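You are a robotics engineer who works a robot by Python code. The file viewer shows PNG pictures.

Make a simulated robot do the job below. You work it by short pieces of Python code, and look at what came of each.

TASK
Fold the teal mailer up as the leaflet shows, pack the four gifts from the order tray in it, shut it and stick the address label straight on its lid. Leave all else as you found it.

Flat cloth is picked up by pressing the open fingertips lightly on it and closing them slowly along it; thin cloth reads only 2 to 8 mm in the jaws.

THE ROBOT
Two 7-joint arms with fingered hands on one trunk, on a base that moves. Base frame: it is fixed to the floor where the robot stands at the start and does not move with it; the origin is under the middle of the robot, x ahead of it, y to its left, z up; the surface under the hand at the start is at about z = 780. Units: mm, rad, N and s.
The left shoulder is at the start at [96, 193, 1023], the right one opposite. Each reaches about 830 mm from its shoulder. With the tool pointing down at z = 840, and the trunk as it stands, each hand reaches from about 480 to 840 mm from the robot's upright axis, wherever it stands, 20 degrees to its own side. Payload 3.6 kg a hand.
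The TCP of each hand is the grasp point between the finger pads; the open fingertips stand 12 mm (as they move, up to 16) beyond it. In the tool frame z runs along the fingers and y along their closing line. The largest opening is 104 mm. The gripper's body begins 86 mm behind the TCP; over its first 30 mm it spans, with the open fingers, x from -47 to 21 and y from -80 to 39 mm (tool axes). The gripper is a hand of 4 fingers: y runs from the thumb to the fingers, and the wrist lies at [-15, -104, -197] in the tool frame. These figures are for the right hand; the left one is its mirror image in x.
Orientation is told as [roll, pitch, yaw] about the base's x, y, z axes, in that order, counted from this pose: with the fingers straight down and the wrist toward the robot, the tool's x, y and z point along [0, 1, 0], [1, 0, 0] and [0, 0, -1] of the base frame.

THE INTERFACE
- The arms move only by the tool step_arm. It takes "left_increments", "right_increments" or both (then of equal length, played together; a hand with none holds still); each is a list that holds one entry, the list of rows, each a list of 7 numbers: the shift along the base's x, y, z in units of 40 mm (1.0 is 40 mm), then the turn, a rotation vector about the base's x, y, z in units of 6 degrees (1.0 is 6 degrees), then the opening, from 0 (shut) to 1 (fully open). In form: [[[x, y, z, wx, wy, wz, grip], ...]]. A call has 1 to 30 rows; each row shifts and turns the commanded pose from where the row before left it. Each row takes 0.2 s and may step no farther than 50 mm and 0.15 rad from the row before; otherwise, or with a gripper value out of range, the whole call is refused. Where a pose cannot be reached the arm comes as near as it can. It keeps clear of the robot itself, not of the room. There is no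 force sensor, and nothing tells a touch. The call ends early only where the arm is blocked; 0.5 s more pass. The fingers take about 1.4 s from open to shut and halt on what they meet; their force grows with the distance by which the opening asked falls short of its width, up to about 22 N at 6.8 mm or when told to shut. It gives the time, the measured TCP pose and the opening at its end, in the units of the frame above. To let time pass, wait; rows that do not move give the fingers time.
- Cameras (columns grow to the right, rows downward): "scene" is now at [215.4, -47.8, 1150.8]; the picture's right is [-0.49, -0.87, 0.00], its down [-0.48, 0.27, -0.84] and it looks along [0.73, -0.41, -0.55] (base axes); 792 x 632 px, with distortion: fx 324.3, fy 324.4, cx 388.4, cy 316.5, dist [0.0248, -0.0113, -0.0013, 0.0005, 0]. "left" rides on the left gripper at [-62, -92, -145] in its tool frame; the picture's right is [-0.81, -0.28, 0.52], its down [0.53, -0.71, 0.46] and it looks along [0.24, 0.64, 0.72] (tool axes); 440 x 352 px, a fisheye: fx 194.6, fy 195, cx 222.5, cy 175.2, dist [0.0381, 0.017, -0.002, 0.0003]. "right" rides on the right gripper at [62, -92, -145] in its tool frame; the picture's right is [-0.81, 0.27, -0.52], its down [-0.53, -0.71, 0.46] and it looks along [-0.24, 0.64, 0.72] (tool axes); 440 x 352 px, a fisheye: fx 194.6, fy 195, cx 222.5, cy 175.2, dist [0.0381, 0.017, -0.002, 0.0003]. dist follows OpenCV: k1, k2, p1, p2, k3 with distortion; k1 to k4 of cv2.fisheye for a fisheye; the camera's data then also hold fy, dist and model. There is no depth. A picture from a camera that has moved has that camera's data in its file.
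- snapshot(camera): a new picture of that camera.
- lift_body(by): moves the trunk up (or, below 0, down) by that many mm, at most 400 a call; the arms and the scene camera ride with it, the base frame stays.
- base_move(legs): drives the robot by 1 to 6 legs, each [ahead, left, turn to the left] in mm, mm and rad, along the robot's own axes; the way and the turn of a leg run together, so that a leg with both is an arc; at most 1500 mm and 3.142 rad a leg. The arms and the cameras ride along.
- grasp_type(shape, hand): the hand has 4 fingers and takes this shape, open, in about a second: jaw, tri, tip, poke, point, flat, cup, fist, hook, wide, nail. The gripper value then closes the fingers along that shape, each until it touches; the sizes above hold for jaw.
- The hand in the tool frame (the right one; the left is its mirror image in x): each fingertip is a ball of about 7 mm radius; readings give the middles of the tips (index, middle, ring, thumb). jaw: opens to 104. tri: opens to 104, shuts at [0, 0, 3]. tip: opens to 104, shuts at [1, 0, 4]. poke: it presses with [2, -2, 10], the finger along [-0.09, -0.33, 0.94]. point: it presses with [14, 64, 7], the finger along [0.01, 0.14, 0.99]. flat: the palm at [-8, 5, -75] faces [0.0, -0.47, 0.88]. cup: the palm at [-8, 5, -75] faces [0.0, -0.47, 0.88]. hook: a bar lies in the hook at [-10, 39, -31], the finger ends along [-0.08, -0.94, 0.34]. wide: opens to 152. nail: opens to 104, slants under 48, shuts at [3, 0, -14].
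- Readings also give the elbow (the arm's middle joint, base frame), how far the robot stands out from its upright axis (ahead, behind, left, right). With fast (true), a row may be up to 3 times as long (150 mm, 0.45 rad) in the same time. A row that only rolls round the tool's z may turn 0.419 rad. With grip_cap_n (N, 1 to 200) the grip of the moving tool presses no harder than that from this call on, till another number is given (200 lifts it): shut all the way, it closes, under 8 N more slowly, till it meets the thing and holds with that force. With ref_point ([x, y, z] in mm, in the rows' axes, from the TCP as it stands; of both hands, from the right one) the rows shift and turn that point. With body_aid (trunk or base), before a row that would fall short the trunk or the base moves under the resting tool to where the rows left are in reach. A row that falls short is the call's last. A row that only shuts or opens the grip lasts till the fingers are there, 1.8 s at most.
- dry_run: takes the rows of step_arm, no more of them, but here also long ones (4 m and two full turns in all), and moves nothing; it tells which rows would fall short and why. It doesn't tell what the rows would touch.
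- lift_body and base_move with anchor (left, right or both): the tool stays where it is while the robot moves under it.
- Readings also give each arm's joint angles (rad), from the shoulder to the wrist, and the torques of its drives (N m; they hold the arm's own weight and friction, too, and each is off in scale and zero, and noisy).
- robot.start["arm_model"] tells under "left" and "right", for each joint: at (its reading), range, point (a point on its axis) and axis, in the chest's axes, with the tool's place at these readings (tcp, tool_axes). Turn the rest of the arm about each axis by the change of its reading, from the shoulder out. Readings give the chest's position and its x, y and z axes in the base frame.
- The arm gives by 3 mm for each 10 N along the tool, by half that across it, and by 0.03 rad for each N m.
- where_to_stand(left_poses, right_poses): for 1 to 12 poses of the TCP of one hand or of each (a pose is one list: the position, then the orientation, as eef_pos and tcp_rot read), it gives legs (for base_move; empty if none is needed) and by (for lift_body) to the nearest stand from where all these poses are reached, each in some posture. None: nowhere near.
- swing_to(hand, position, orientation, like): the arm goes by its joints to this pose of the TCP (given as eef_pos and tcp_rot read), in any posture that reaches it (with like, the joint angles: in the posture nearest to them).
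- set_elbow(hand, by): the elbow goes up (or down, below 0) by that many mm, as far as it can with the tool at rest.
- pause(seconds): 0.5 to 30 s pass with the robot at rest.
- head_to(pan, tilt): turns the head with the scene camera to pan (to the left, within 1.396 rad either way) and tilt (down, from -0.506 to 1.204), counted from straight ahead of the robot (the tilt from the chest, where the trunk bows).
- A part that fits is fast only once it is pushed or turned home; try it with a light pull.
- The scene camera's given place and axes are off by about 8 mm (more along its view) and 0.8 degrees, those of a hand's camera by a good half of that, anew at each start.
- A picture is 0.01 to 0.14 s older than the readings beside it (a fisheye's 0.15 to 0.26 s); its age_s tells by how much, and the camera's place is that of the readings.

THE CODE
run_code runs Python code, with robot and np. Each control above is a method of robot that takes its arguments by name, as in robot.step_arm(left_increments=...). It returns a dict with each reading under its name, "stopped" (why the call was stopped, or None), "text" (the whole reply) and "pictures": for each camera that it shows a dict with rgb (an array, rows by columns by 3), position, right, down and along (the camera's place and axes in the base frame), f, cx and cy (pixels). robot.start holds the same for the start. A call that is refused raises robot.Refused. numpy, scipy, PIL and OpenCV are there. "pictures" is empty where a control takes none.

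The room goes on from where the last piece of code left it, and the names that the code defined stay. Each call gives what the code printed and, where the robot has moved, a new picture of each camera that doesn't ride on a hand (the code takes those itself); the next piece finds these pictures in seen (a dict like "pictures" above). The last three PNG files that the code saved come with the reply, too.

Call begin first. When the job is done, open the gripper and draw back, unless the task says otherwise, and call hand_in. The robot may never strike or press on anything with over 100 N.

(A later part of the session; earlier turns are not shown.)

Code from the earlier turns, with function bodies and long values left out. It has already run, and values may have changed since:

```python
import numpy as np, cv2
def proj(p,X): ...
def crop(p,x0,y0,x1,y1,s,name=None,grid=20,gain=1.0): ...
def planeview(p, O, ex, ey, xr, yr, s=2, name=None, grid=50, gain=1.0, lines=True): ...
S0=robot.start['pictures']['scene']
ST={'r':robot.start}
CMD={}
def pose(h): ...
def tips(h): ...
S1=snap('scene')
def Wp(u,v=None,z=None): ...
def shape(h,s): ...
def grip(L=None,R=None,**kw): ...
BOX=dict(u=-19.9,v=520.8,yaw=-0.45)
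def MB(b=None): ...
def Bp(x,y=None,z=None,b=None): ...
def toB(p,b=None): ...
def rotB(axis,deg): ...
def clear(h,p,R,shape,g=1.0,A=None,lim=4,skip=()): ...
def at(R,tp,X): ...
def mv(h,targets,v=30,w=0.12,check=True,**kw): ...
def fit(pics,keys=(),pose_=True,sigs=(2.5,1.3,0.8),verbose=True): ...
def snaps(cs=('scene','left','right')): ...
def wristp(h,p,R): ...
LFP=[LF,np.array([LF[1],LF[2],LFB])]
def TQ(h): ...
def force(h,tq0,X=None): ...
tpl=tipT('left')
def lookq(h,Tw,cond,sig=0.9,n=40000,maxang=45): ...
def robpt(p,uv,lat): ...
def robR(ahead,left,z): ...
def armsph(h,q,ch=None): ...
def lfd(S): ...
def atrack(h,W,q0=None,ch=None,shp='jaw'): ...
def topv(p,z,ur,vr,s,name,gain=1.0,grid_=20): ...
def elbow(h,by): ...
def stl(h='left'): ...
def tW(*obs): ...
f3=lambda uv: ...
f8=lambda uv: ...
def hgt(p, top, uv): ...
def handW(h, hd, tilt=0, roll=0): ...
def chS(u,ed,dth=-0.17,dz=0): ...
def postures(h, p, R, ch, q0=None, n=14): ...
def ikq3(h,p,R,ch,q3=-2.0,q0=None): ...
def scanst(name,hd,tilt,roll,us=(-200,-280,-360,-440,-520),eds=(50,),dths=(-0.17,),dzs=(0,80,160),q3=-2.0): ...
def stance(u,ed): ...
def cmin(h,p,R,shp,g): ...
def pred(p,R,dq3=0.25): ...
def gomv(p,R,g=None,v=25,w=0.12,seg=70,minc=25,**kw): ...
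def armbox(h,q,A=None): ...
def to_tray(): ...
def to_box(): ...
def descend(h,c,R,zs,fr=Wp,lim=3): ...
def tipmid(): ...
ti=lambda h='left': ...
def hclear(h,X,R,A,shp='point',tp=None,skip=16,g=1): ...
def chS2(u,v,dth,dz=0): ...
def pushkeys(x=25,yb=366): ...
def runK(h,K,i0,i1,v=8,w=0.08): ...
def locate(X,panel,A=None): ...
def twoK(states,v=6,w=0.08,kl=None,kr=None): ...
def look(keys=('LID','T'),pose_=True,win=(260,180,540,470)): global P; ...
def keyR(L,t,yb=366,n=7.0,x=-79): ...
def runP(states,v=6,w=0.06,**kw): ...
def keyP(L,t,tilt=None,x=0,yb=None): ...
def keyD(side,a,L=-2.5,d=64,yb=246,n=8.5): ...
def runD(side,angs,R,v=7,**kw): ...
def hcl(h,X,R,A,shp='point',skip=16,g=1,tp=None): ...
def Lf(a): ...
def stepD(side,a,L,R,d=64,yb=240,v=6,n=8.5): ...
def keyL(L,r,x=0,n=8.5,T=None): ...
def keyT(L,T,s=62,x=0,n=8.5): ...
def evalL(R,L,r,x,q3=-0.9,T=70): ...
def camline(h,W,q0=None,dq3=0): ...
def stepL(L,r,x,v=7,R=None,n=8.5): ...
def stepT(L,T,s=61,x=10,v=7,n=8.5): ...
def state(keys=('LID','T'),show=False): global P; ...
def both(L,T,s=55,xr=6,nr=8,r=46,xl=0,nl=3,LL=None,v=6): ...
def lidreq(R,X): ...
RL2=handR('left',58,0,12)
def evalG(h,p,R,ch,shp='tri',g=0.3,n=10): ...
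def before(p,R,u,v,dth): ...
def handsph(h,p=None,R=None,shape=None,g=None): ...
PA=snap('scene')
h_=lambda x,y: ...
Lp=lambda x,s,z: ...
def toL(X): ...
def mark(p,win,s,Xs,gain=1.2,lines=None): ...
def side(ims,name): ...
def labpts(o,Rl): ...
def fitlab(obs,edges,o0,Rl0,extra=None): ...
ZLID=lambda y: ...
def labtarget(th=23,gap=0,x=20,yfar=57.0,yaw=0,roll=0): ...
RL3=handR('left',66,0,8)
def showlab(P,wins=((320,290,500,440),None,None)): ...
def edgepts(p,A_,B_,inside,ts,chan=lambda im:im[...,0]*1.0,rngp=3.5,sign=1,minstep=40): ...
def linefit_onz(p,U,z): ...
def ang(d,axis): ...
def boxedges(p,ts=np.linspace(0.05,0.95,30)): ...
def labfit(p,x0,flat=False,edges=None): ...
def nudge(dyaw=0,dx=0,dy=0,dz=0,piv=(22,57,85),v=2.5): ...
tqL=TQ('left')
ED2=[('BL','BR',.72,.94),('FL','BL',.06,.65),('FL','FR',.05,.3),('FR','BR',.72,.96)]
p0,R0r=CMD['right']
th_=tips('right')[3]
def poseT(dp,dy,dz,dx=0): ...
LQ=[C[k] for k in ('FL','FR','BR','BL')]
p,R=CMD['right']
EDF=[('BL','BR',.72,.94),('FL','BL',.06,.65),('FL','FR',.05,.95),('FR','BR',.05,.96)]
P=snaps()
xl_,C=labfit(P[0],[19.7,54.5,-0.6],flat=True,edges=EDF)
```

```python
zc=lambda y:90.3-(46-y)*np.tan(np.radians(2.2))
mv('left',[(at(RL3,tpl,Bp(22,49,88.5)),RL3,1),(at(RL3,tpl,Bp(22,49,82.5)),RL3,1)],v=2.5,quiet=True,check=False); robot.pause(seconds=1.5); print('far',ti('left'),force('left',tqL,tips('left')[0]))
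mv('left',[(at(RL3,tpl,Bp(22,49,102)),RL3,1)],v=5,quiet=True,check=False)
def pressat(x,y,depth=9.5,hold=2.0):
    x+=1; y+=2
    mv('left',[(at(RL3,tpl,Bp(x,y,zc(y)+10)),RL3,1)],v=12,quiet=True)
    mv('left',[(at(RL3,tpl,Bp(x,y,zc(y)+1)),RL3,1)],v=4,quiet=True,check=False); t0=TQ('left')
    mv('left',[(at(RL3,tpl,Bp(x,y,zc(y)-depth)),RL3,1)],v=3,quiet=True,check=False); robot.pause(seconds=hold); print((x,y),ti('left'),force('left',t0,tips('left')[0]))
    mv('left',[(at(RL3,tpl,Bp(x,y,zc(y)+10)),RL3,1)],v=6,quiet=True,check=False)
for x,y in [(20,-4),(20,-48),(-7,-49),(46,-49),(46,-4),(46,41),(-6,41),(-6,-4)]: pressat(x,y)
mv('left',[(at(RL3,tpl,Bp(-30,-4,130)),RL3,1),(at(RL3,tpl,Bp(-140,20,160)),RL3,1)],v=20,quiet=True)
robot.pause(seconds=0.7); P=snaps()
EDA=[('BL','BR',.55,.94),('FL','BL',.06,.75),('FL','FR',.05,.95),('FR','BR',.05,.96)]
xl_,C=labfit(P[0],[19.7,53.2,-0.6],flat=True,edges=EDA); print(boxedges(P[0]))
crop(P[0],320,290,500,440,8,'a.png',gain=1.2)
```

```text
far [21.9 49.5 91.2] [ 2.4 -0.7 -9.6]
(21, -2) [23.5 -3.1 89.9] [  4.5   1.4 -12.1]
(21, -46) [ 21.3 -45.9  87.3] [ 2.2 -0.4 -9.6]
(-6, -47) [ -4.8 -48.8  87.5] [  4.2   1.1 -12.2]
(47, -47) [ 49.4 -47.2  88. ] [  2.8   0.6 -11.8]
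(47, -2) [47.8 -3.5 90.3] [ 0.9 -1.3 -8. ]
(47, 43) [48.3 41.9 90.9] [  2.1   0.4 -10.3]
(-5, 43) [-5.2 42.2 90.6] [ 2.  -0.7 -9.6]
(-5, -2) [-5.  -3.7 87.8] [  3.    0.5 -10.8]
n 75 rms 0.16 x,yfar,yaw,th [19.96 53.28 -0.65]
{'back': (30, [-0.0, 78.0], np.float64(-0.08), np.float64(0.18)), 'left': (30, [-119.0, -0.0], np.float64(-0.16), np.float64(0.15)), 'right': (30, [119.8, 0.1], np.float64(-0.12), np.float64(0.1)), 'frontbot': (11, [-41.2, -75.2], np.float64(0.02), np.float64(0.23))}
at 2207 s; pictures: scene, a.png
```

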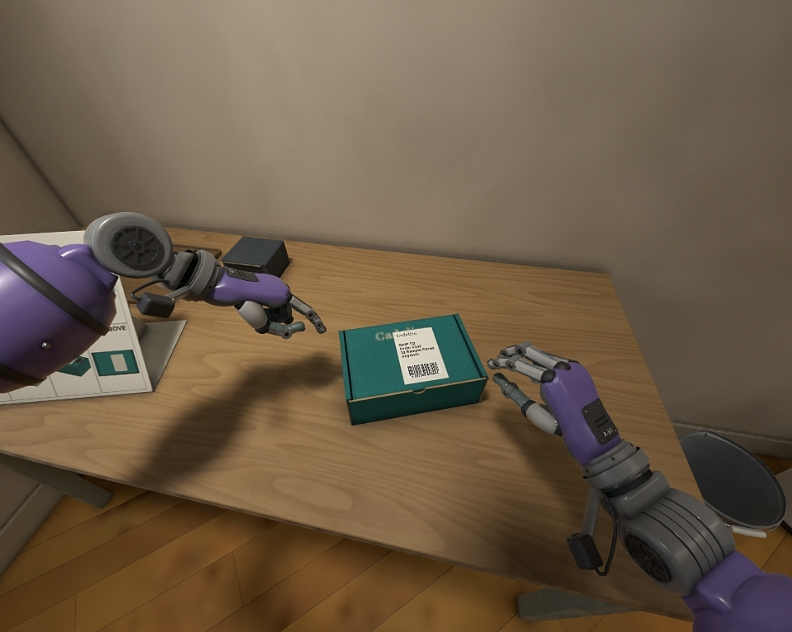

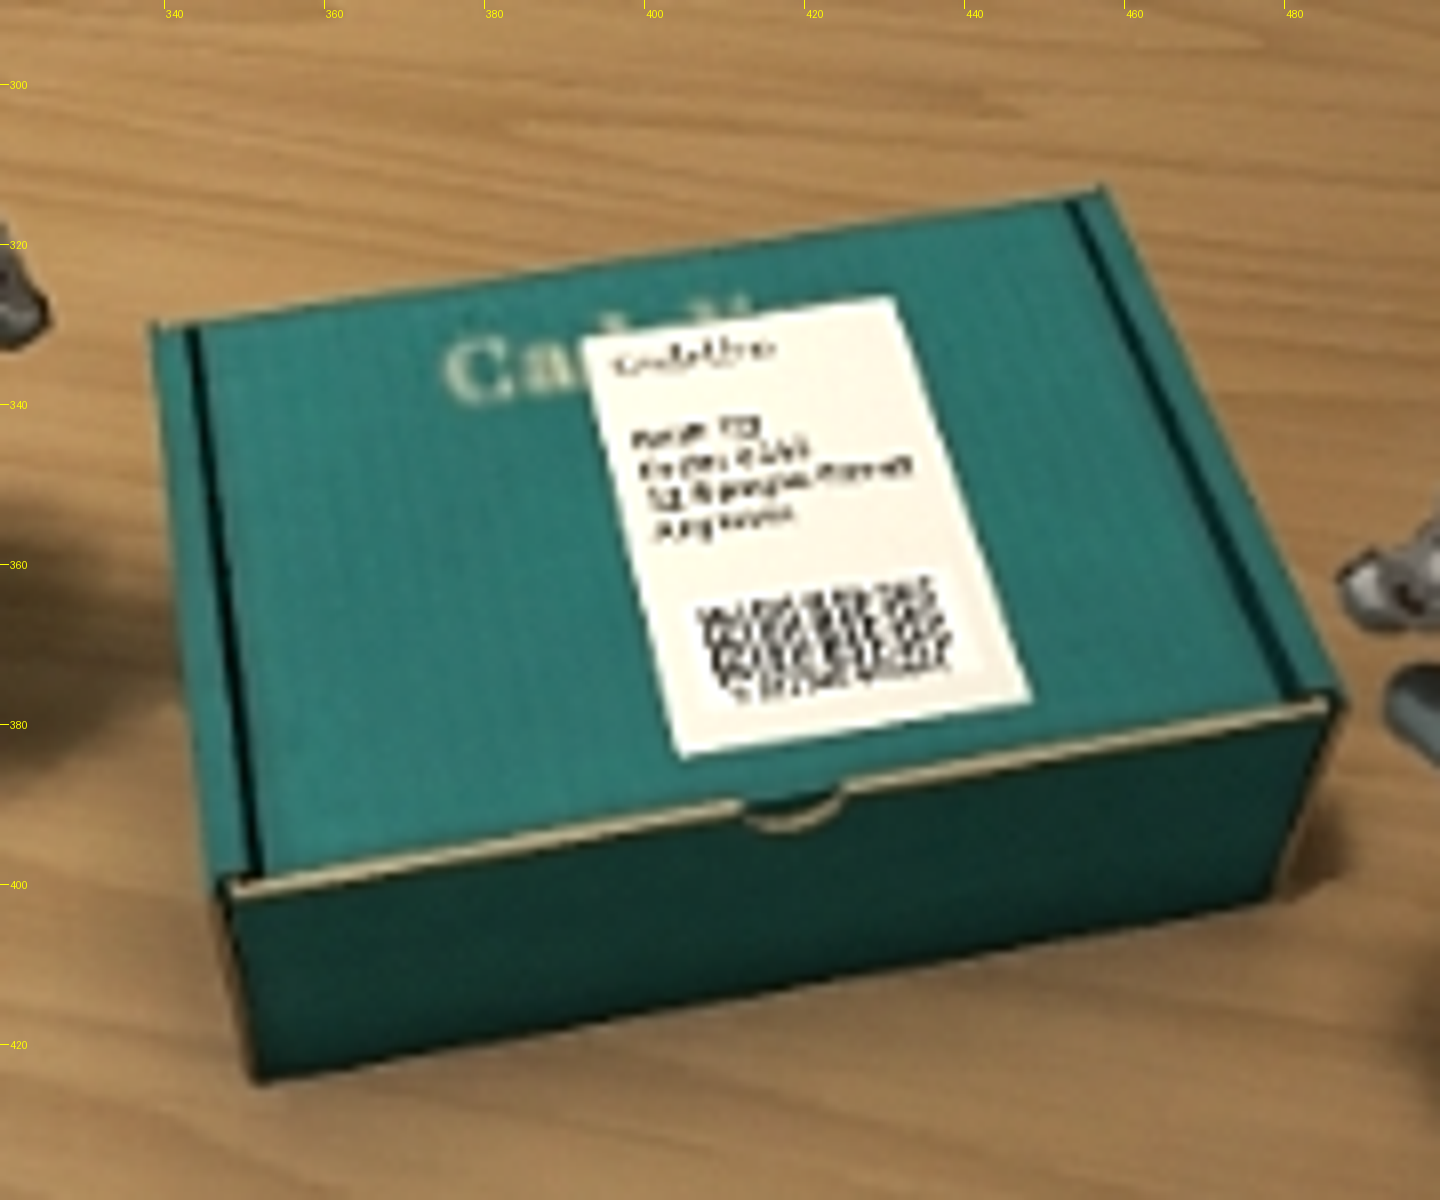

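```python
mv('left',[(at(RL3,tpl,Bp(-34,-2,104)),RL3,1)],v=15,quiet=True)
mv('left',[(at(RL3,tpl,Bp(-34,-2,91)),RL3,1)],v=4,quiet=True); t0=TQ('left'); print(ti('left'))
mv('left',[(at(RL3,tpl,Bp(-34,-2,84.5)),RL3,1)],v=2,quiet=True,check=False); print(ti('left'),force('left',t0,tips('left')[0]))
for x in (-28,-24,-20,-16):
    mv('left',[(at(RL3,tpl,Bp(x,-2,84.5)),RL3,1)],v=2,quiet=True,check=False); print(x,ti('left'),force('left',t0,tips('left')[0]))
mv('left',[(at(RL3,tpl,Bp(-17,-2,104)),RL3,1)],v=5,quiet=True,check=False)
mv('left',[(at(RL3,tpl,Bp(-40,-4,130)),RL3,1),(at(RL3,tpl,Bp(-140,20,160)),RL3,1)],v=20,quiet=True)
robot.pause(seconds=0.7); P=snaps()
xl_,C=labfit(P[0],[20.5,53.2,-0.6],flat=True,edges=EDA); print(boxedges(P[0]))
```

```text
[-35.1  -3.8  92. ]
[-35.2  -4.6  88.2] [ 0.2 -0.6 -3.7]
-28 [-31.4  -3.9  89.4] [ 2.3  0.8 -4.9]
-24 [-26.4  -2.4  89.3] [ 2.   0.4 -3.3]
-20 [-22.2  -3.9  88.7] [ 2.3  0.3 -3.7]
-16 [-17.5  -2.2  88.5] [ 1.8 -0.3 -4.8]
n 75 rms 0.15 x,yfar,yaw,th [21.45 53.37 -0.63]
{'back': (30, [0.0, 78.1], np.float64(-0.09), np.float64(0.17)), 'left': (30, [-117.5, -0.1], np.float64(-0.15), np.float64(0.17)), 'right': (30, [121.3, 0.6], np.float64(-0.08), np.float64(0.1)), 'frontbot': (12, [-16.9, -75.2], np.float64(-0.08), np.float64(0.23))}
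at 2219 s; pictures: scene
```

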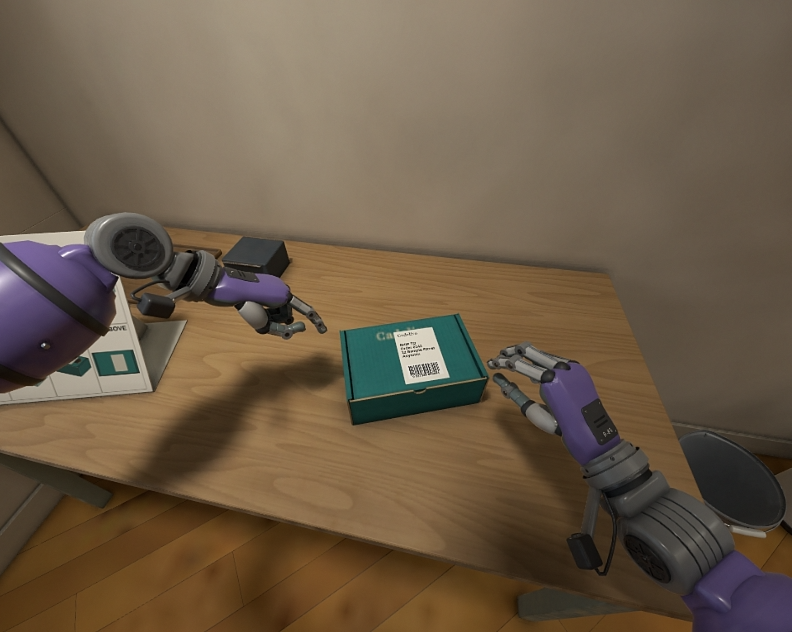

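```python
BOX['u']+=1.9*np.cos(np.radians(11.5)); BOX['v']+=1.9*np.sin(np.radians(11.5))
pressat(20,-4,depth=15,hold=3.0)
mv('left',[(at(RL3,tpl,Bp(-30,-4,135)),RL3,1)],v=15,quiet=True)
gomv(at(RL2,tpl,Bp(-170,-40,230)),RL2,1,v=25)
p,R=CMD['right']; mv('right',[(p+MB()@[70,10,90],R,0.1)],v=20,quiet=True)
shape('left','jaw'); shape('right','jaw'); grip(L=1,R=1,quiet=True,grip_cap_n=200)
robot.pause(seconds=20); P=snaps(); fit(P,('LID',))
xl_,C=labfit(P[0],[20,53.2,-0.6],flat=True,edges=EDA); print(boxedges(P[0]))
for h in ('left','right'): print(h,ST['r'][h+'_width'],round(min(v[1] for v in clear(h,*pose(h),'jaw',1,lim=400).values())))
planeview(P[0],Bp(0,0,83),Bp(1,0,0)-Bp(0,0,0),Bp(0,1,0)-Bp(0,0,0),(-140,140),(-100,100),5,'a.png',20,1.2,False)
side([crop(c,0,0,440,352,2,None,gain=1.3) for c in P[1:]],'b.png')
```

```text
(21, -2) [23.  -3.7 89.1] [  1.2  -0.4 -13.4]
  elbow [-407.  251.  366.] [ 1.2   1.19 -0.76  2.07  1.62 -1.13 -0.04] leaf arm 293 hand 295 cam 58 tcp [-122.7  511.1  228.9]
BOX {'u': 90.5, 'v': 620.0, 'yaw': 11.3} {'LID': 91.9} score 556
n 75 rms 0.15 x,yfar,yaw,th [19.17 54.2  -0.41]
{'back': (30, [0.1, 78.9], np.float64(0.12), np.float64(0.23)), 'left': (30, [-119.6, 0.0], np.float64(0.13), np.float64(0.18)), 'right': (30, [119.2, -0.1], np.float64(0.11), np.float64(0.1)), 'frontbot': (18, [-21.8, -74.5], np.float64(0.16), np.float64(0.2))}
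left 102.7 146
right 94.6 141
at 2258 s; pictures: scene, a.png, b.png
```

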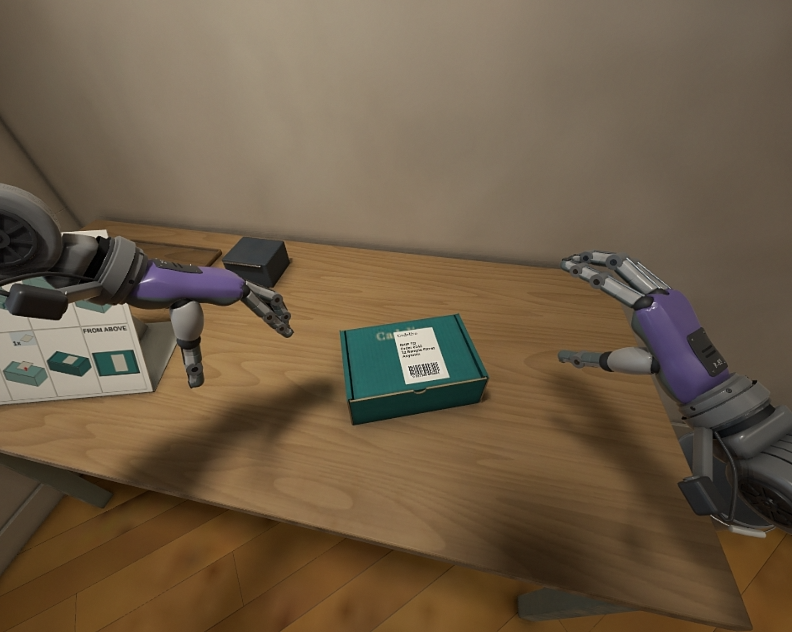

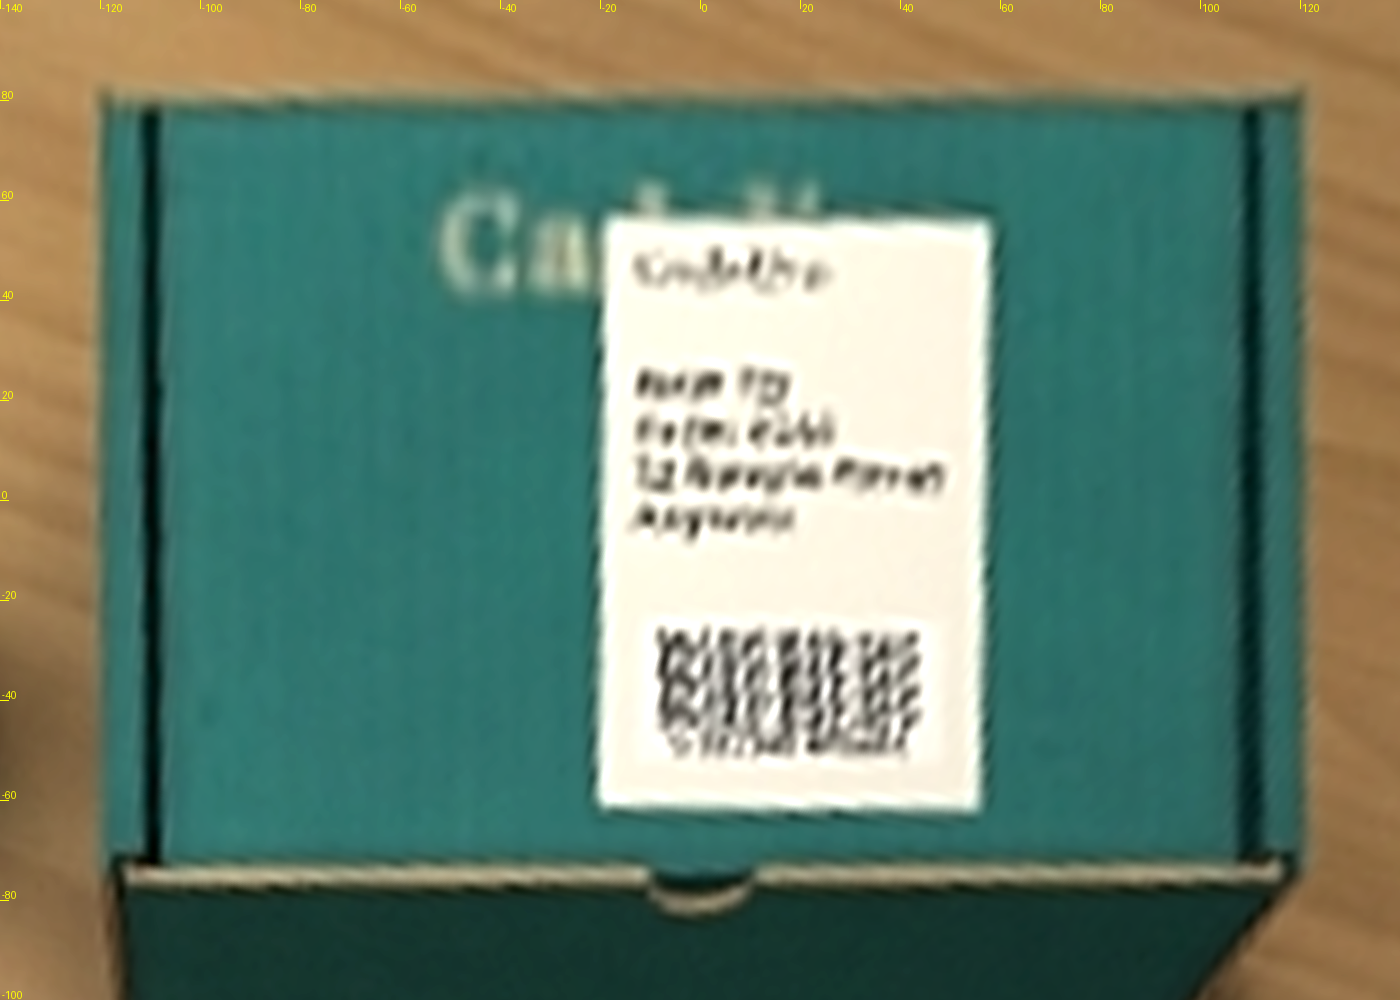

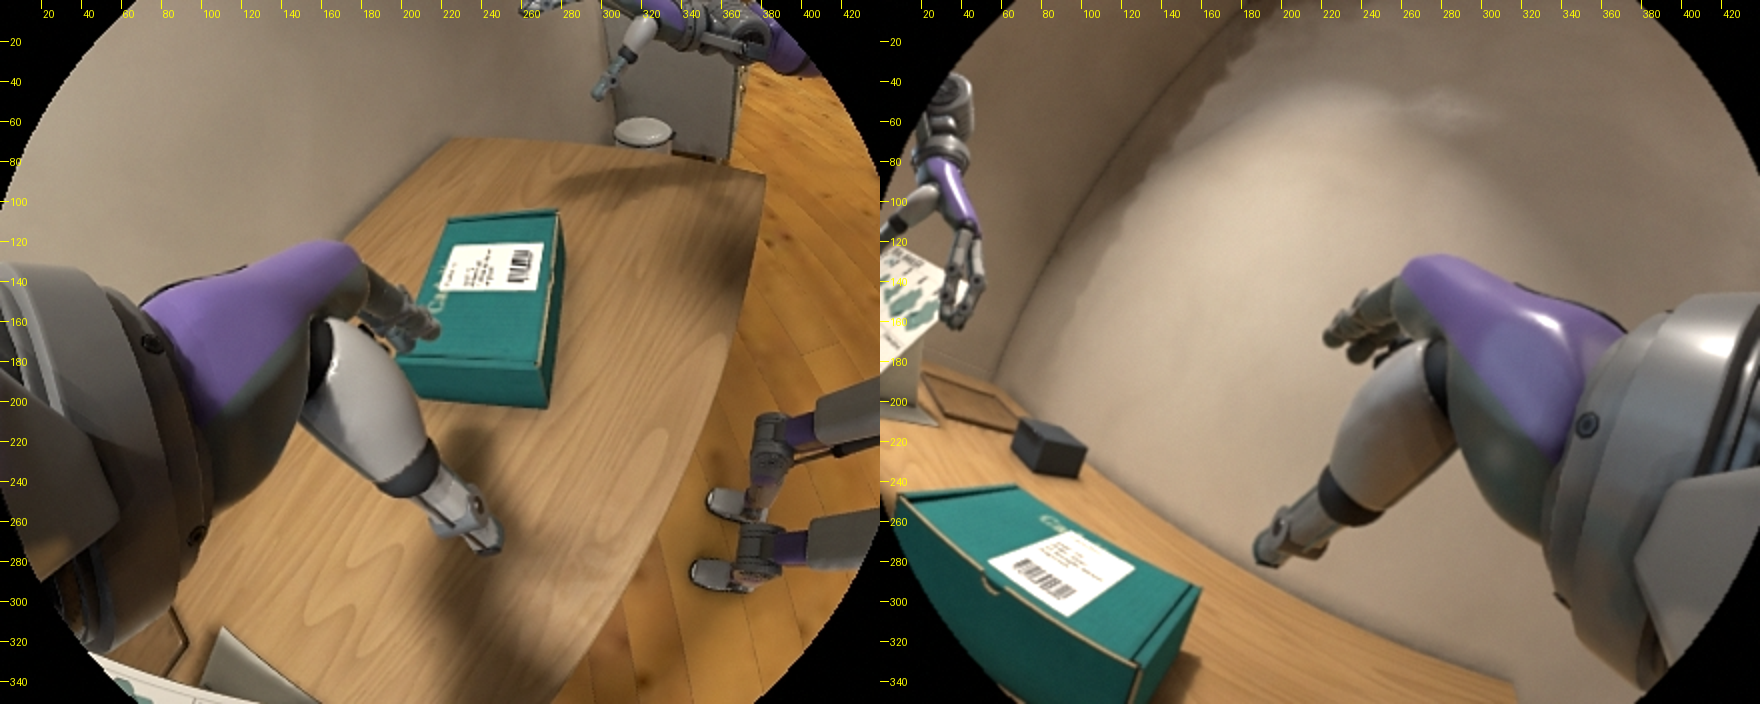

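```python
ims=[topv(p,2,(-950,-150),(480,1150),1.05,None,gain=1.3,grid_=50) for p in (S1,PA)]
side(ims,'a.png')
pr_=[Wp(-251.7,897.6,0),Wp(-250.7,901.4,69),Wp(-366,919,69),Wp(-366,916,0)]
ims=[]
for p in (S0,P[0]):
    uv=np.ravel(proj(p,Wp(-420,800,60))).astype(int); x0=max(0,uv[0]-150); ims.append(mark(p,(x0,uv[1]-100,x0+290,uv[1]+120),3,[],lines=[pr_,list(np.array(LFP[0]))]))
side(ims,'b.png')
```

```text
at 2258 s; pictures: a.png, b.png
```

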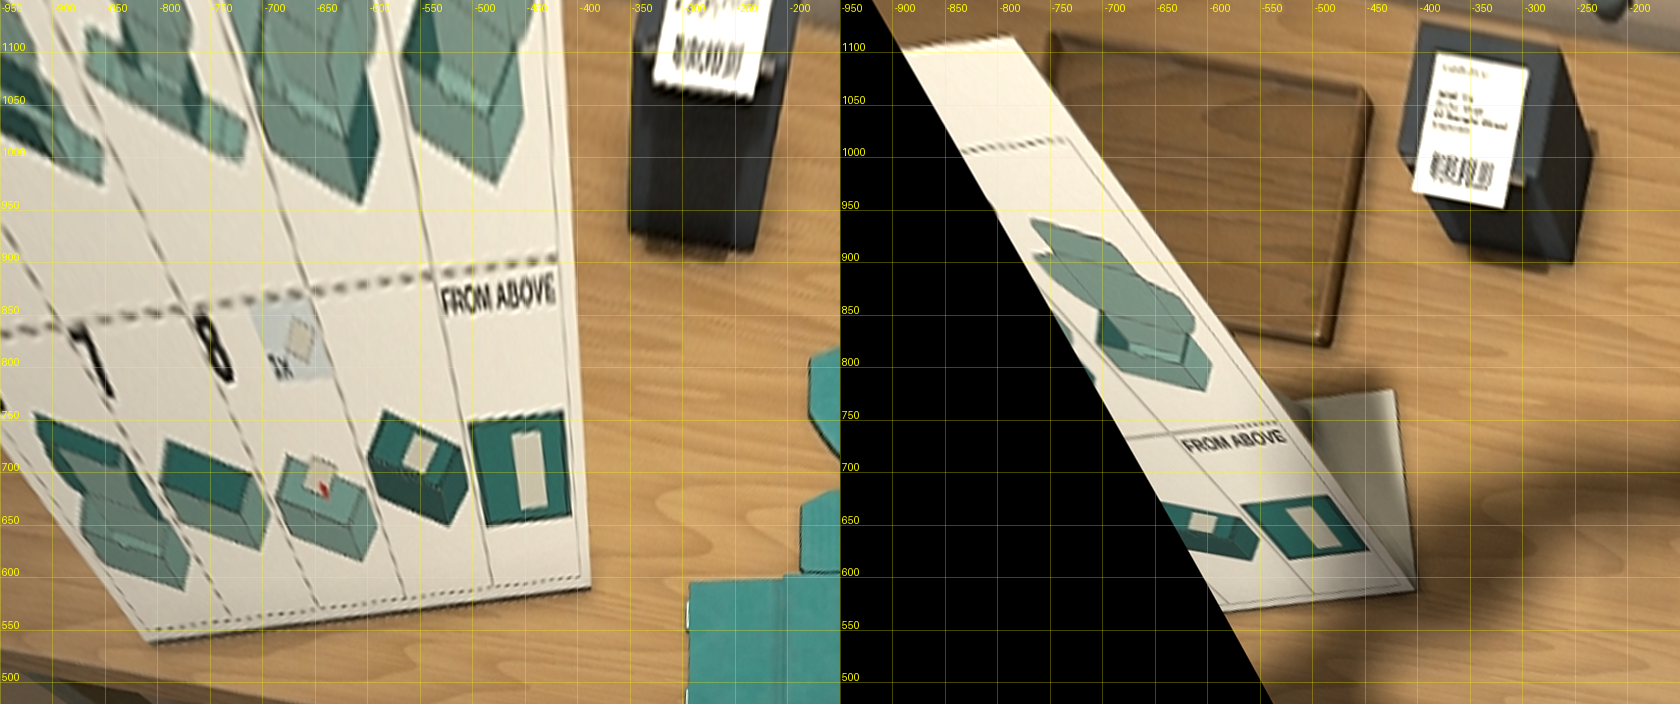

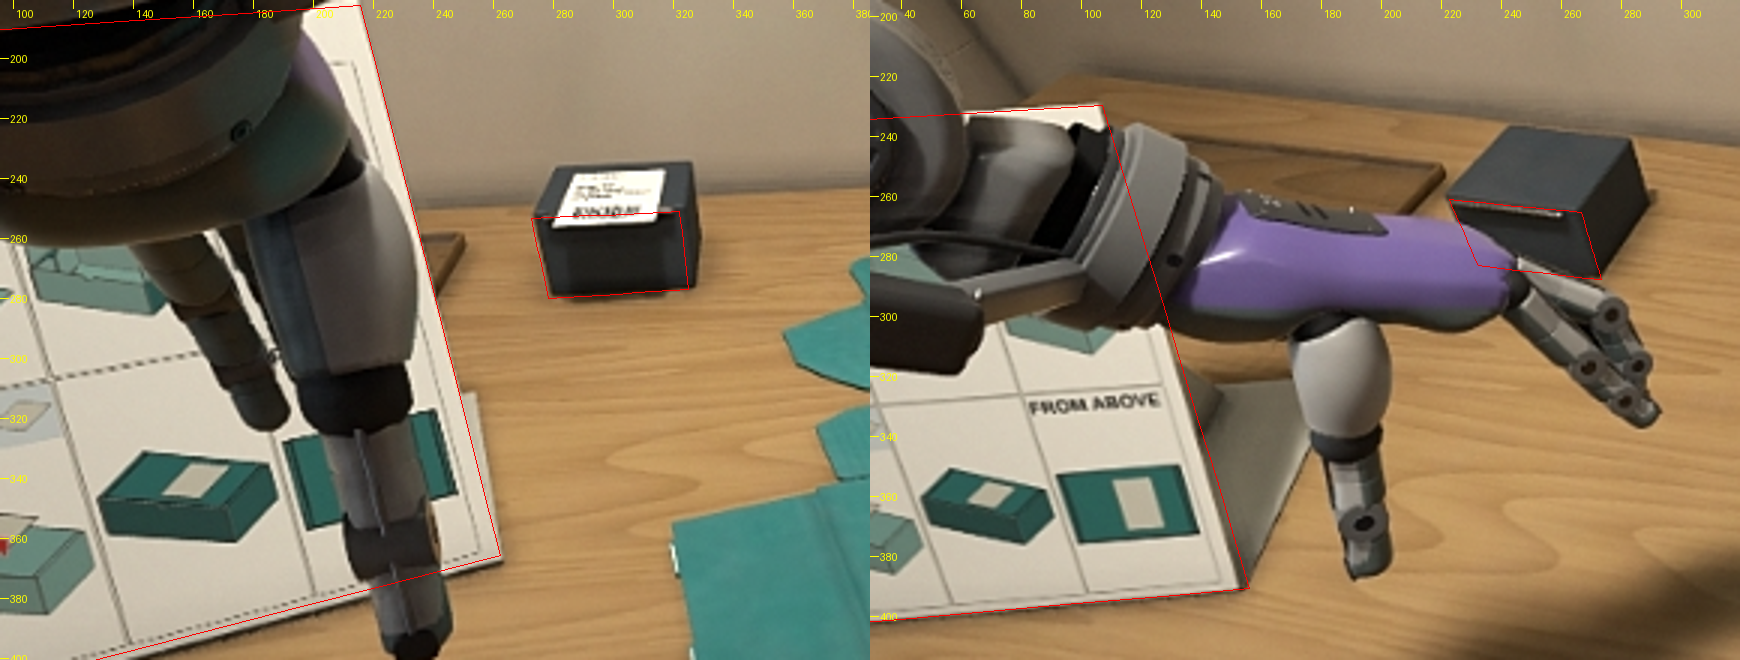

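Request:
hand_in()

```text
Handed in.
```

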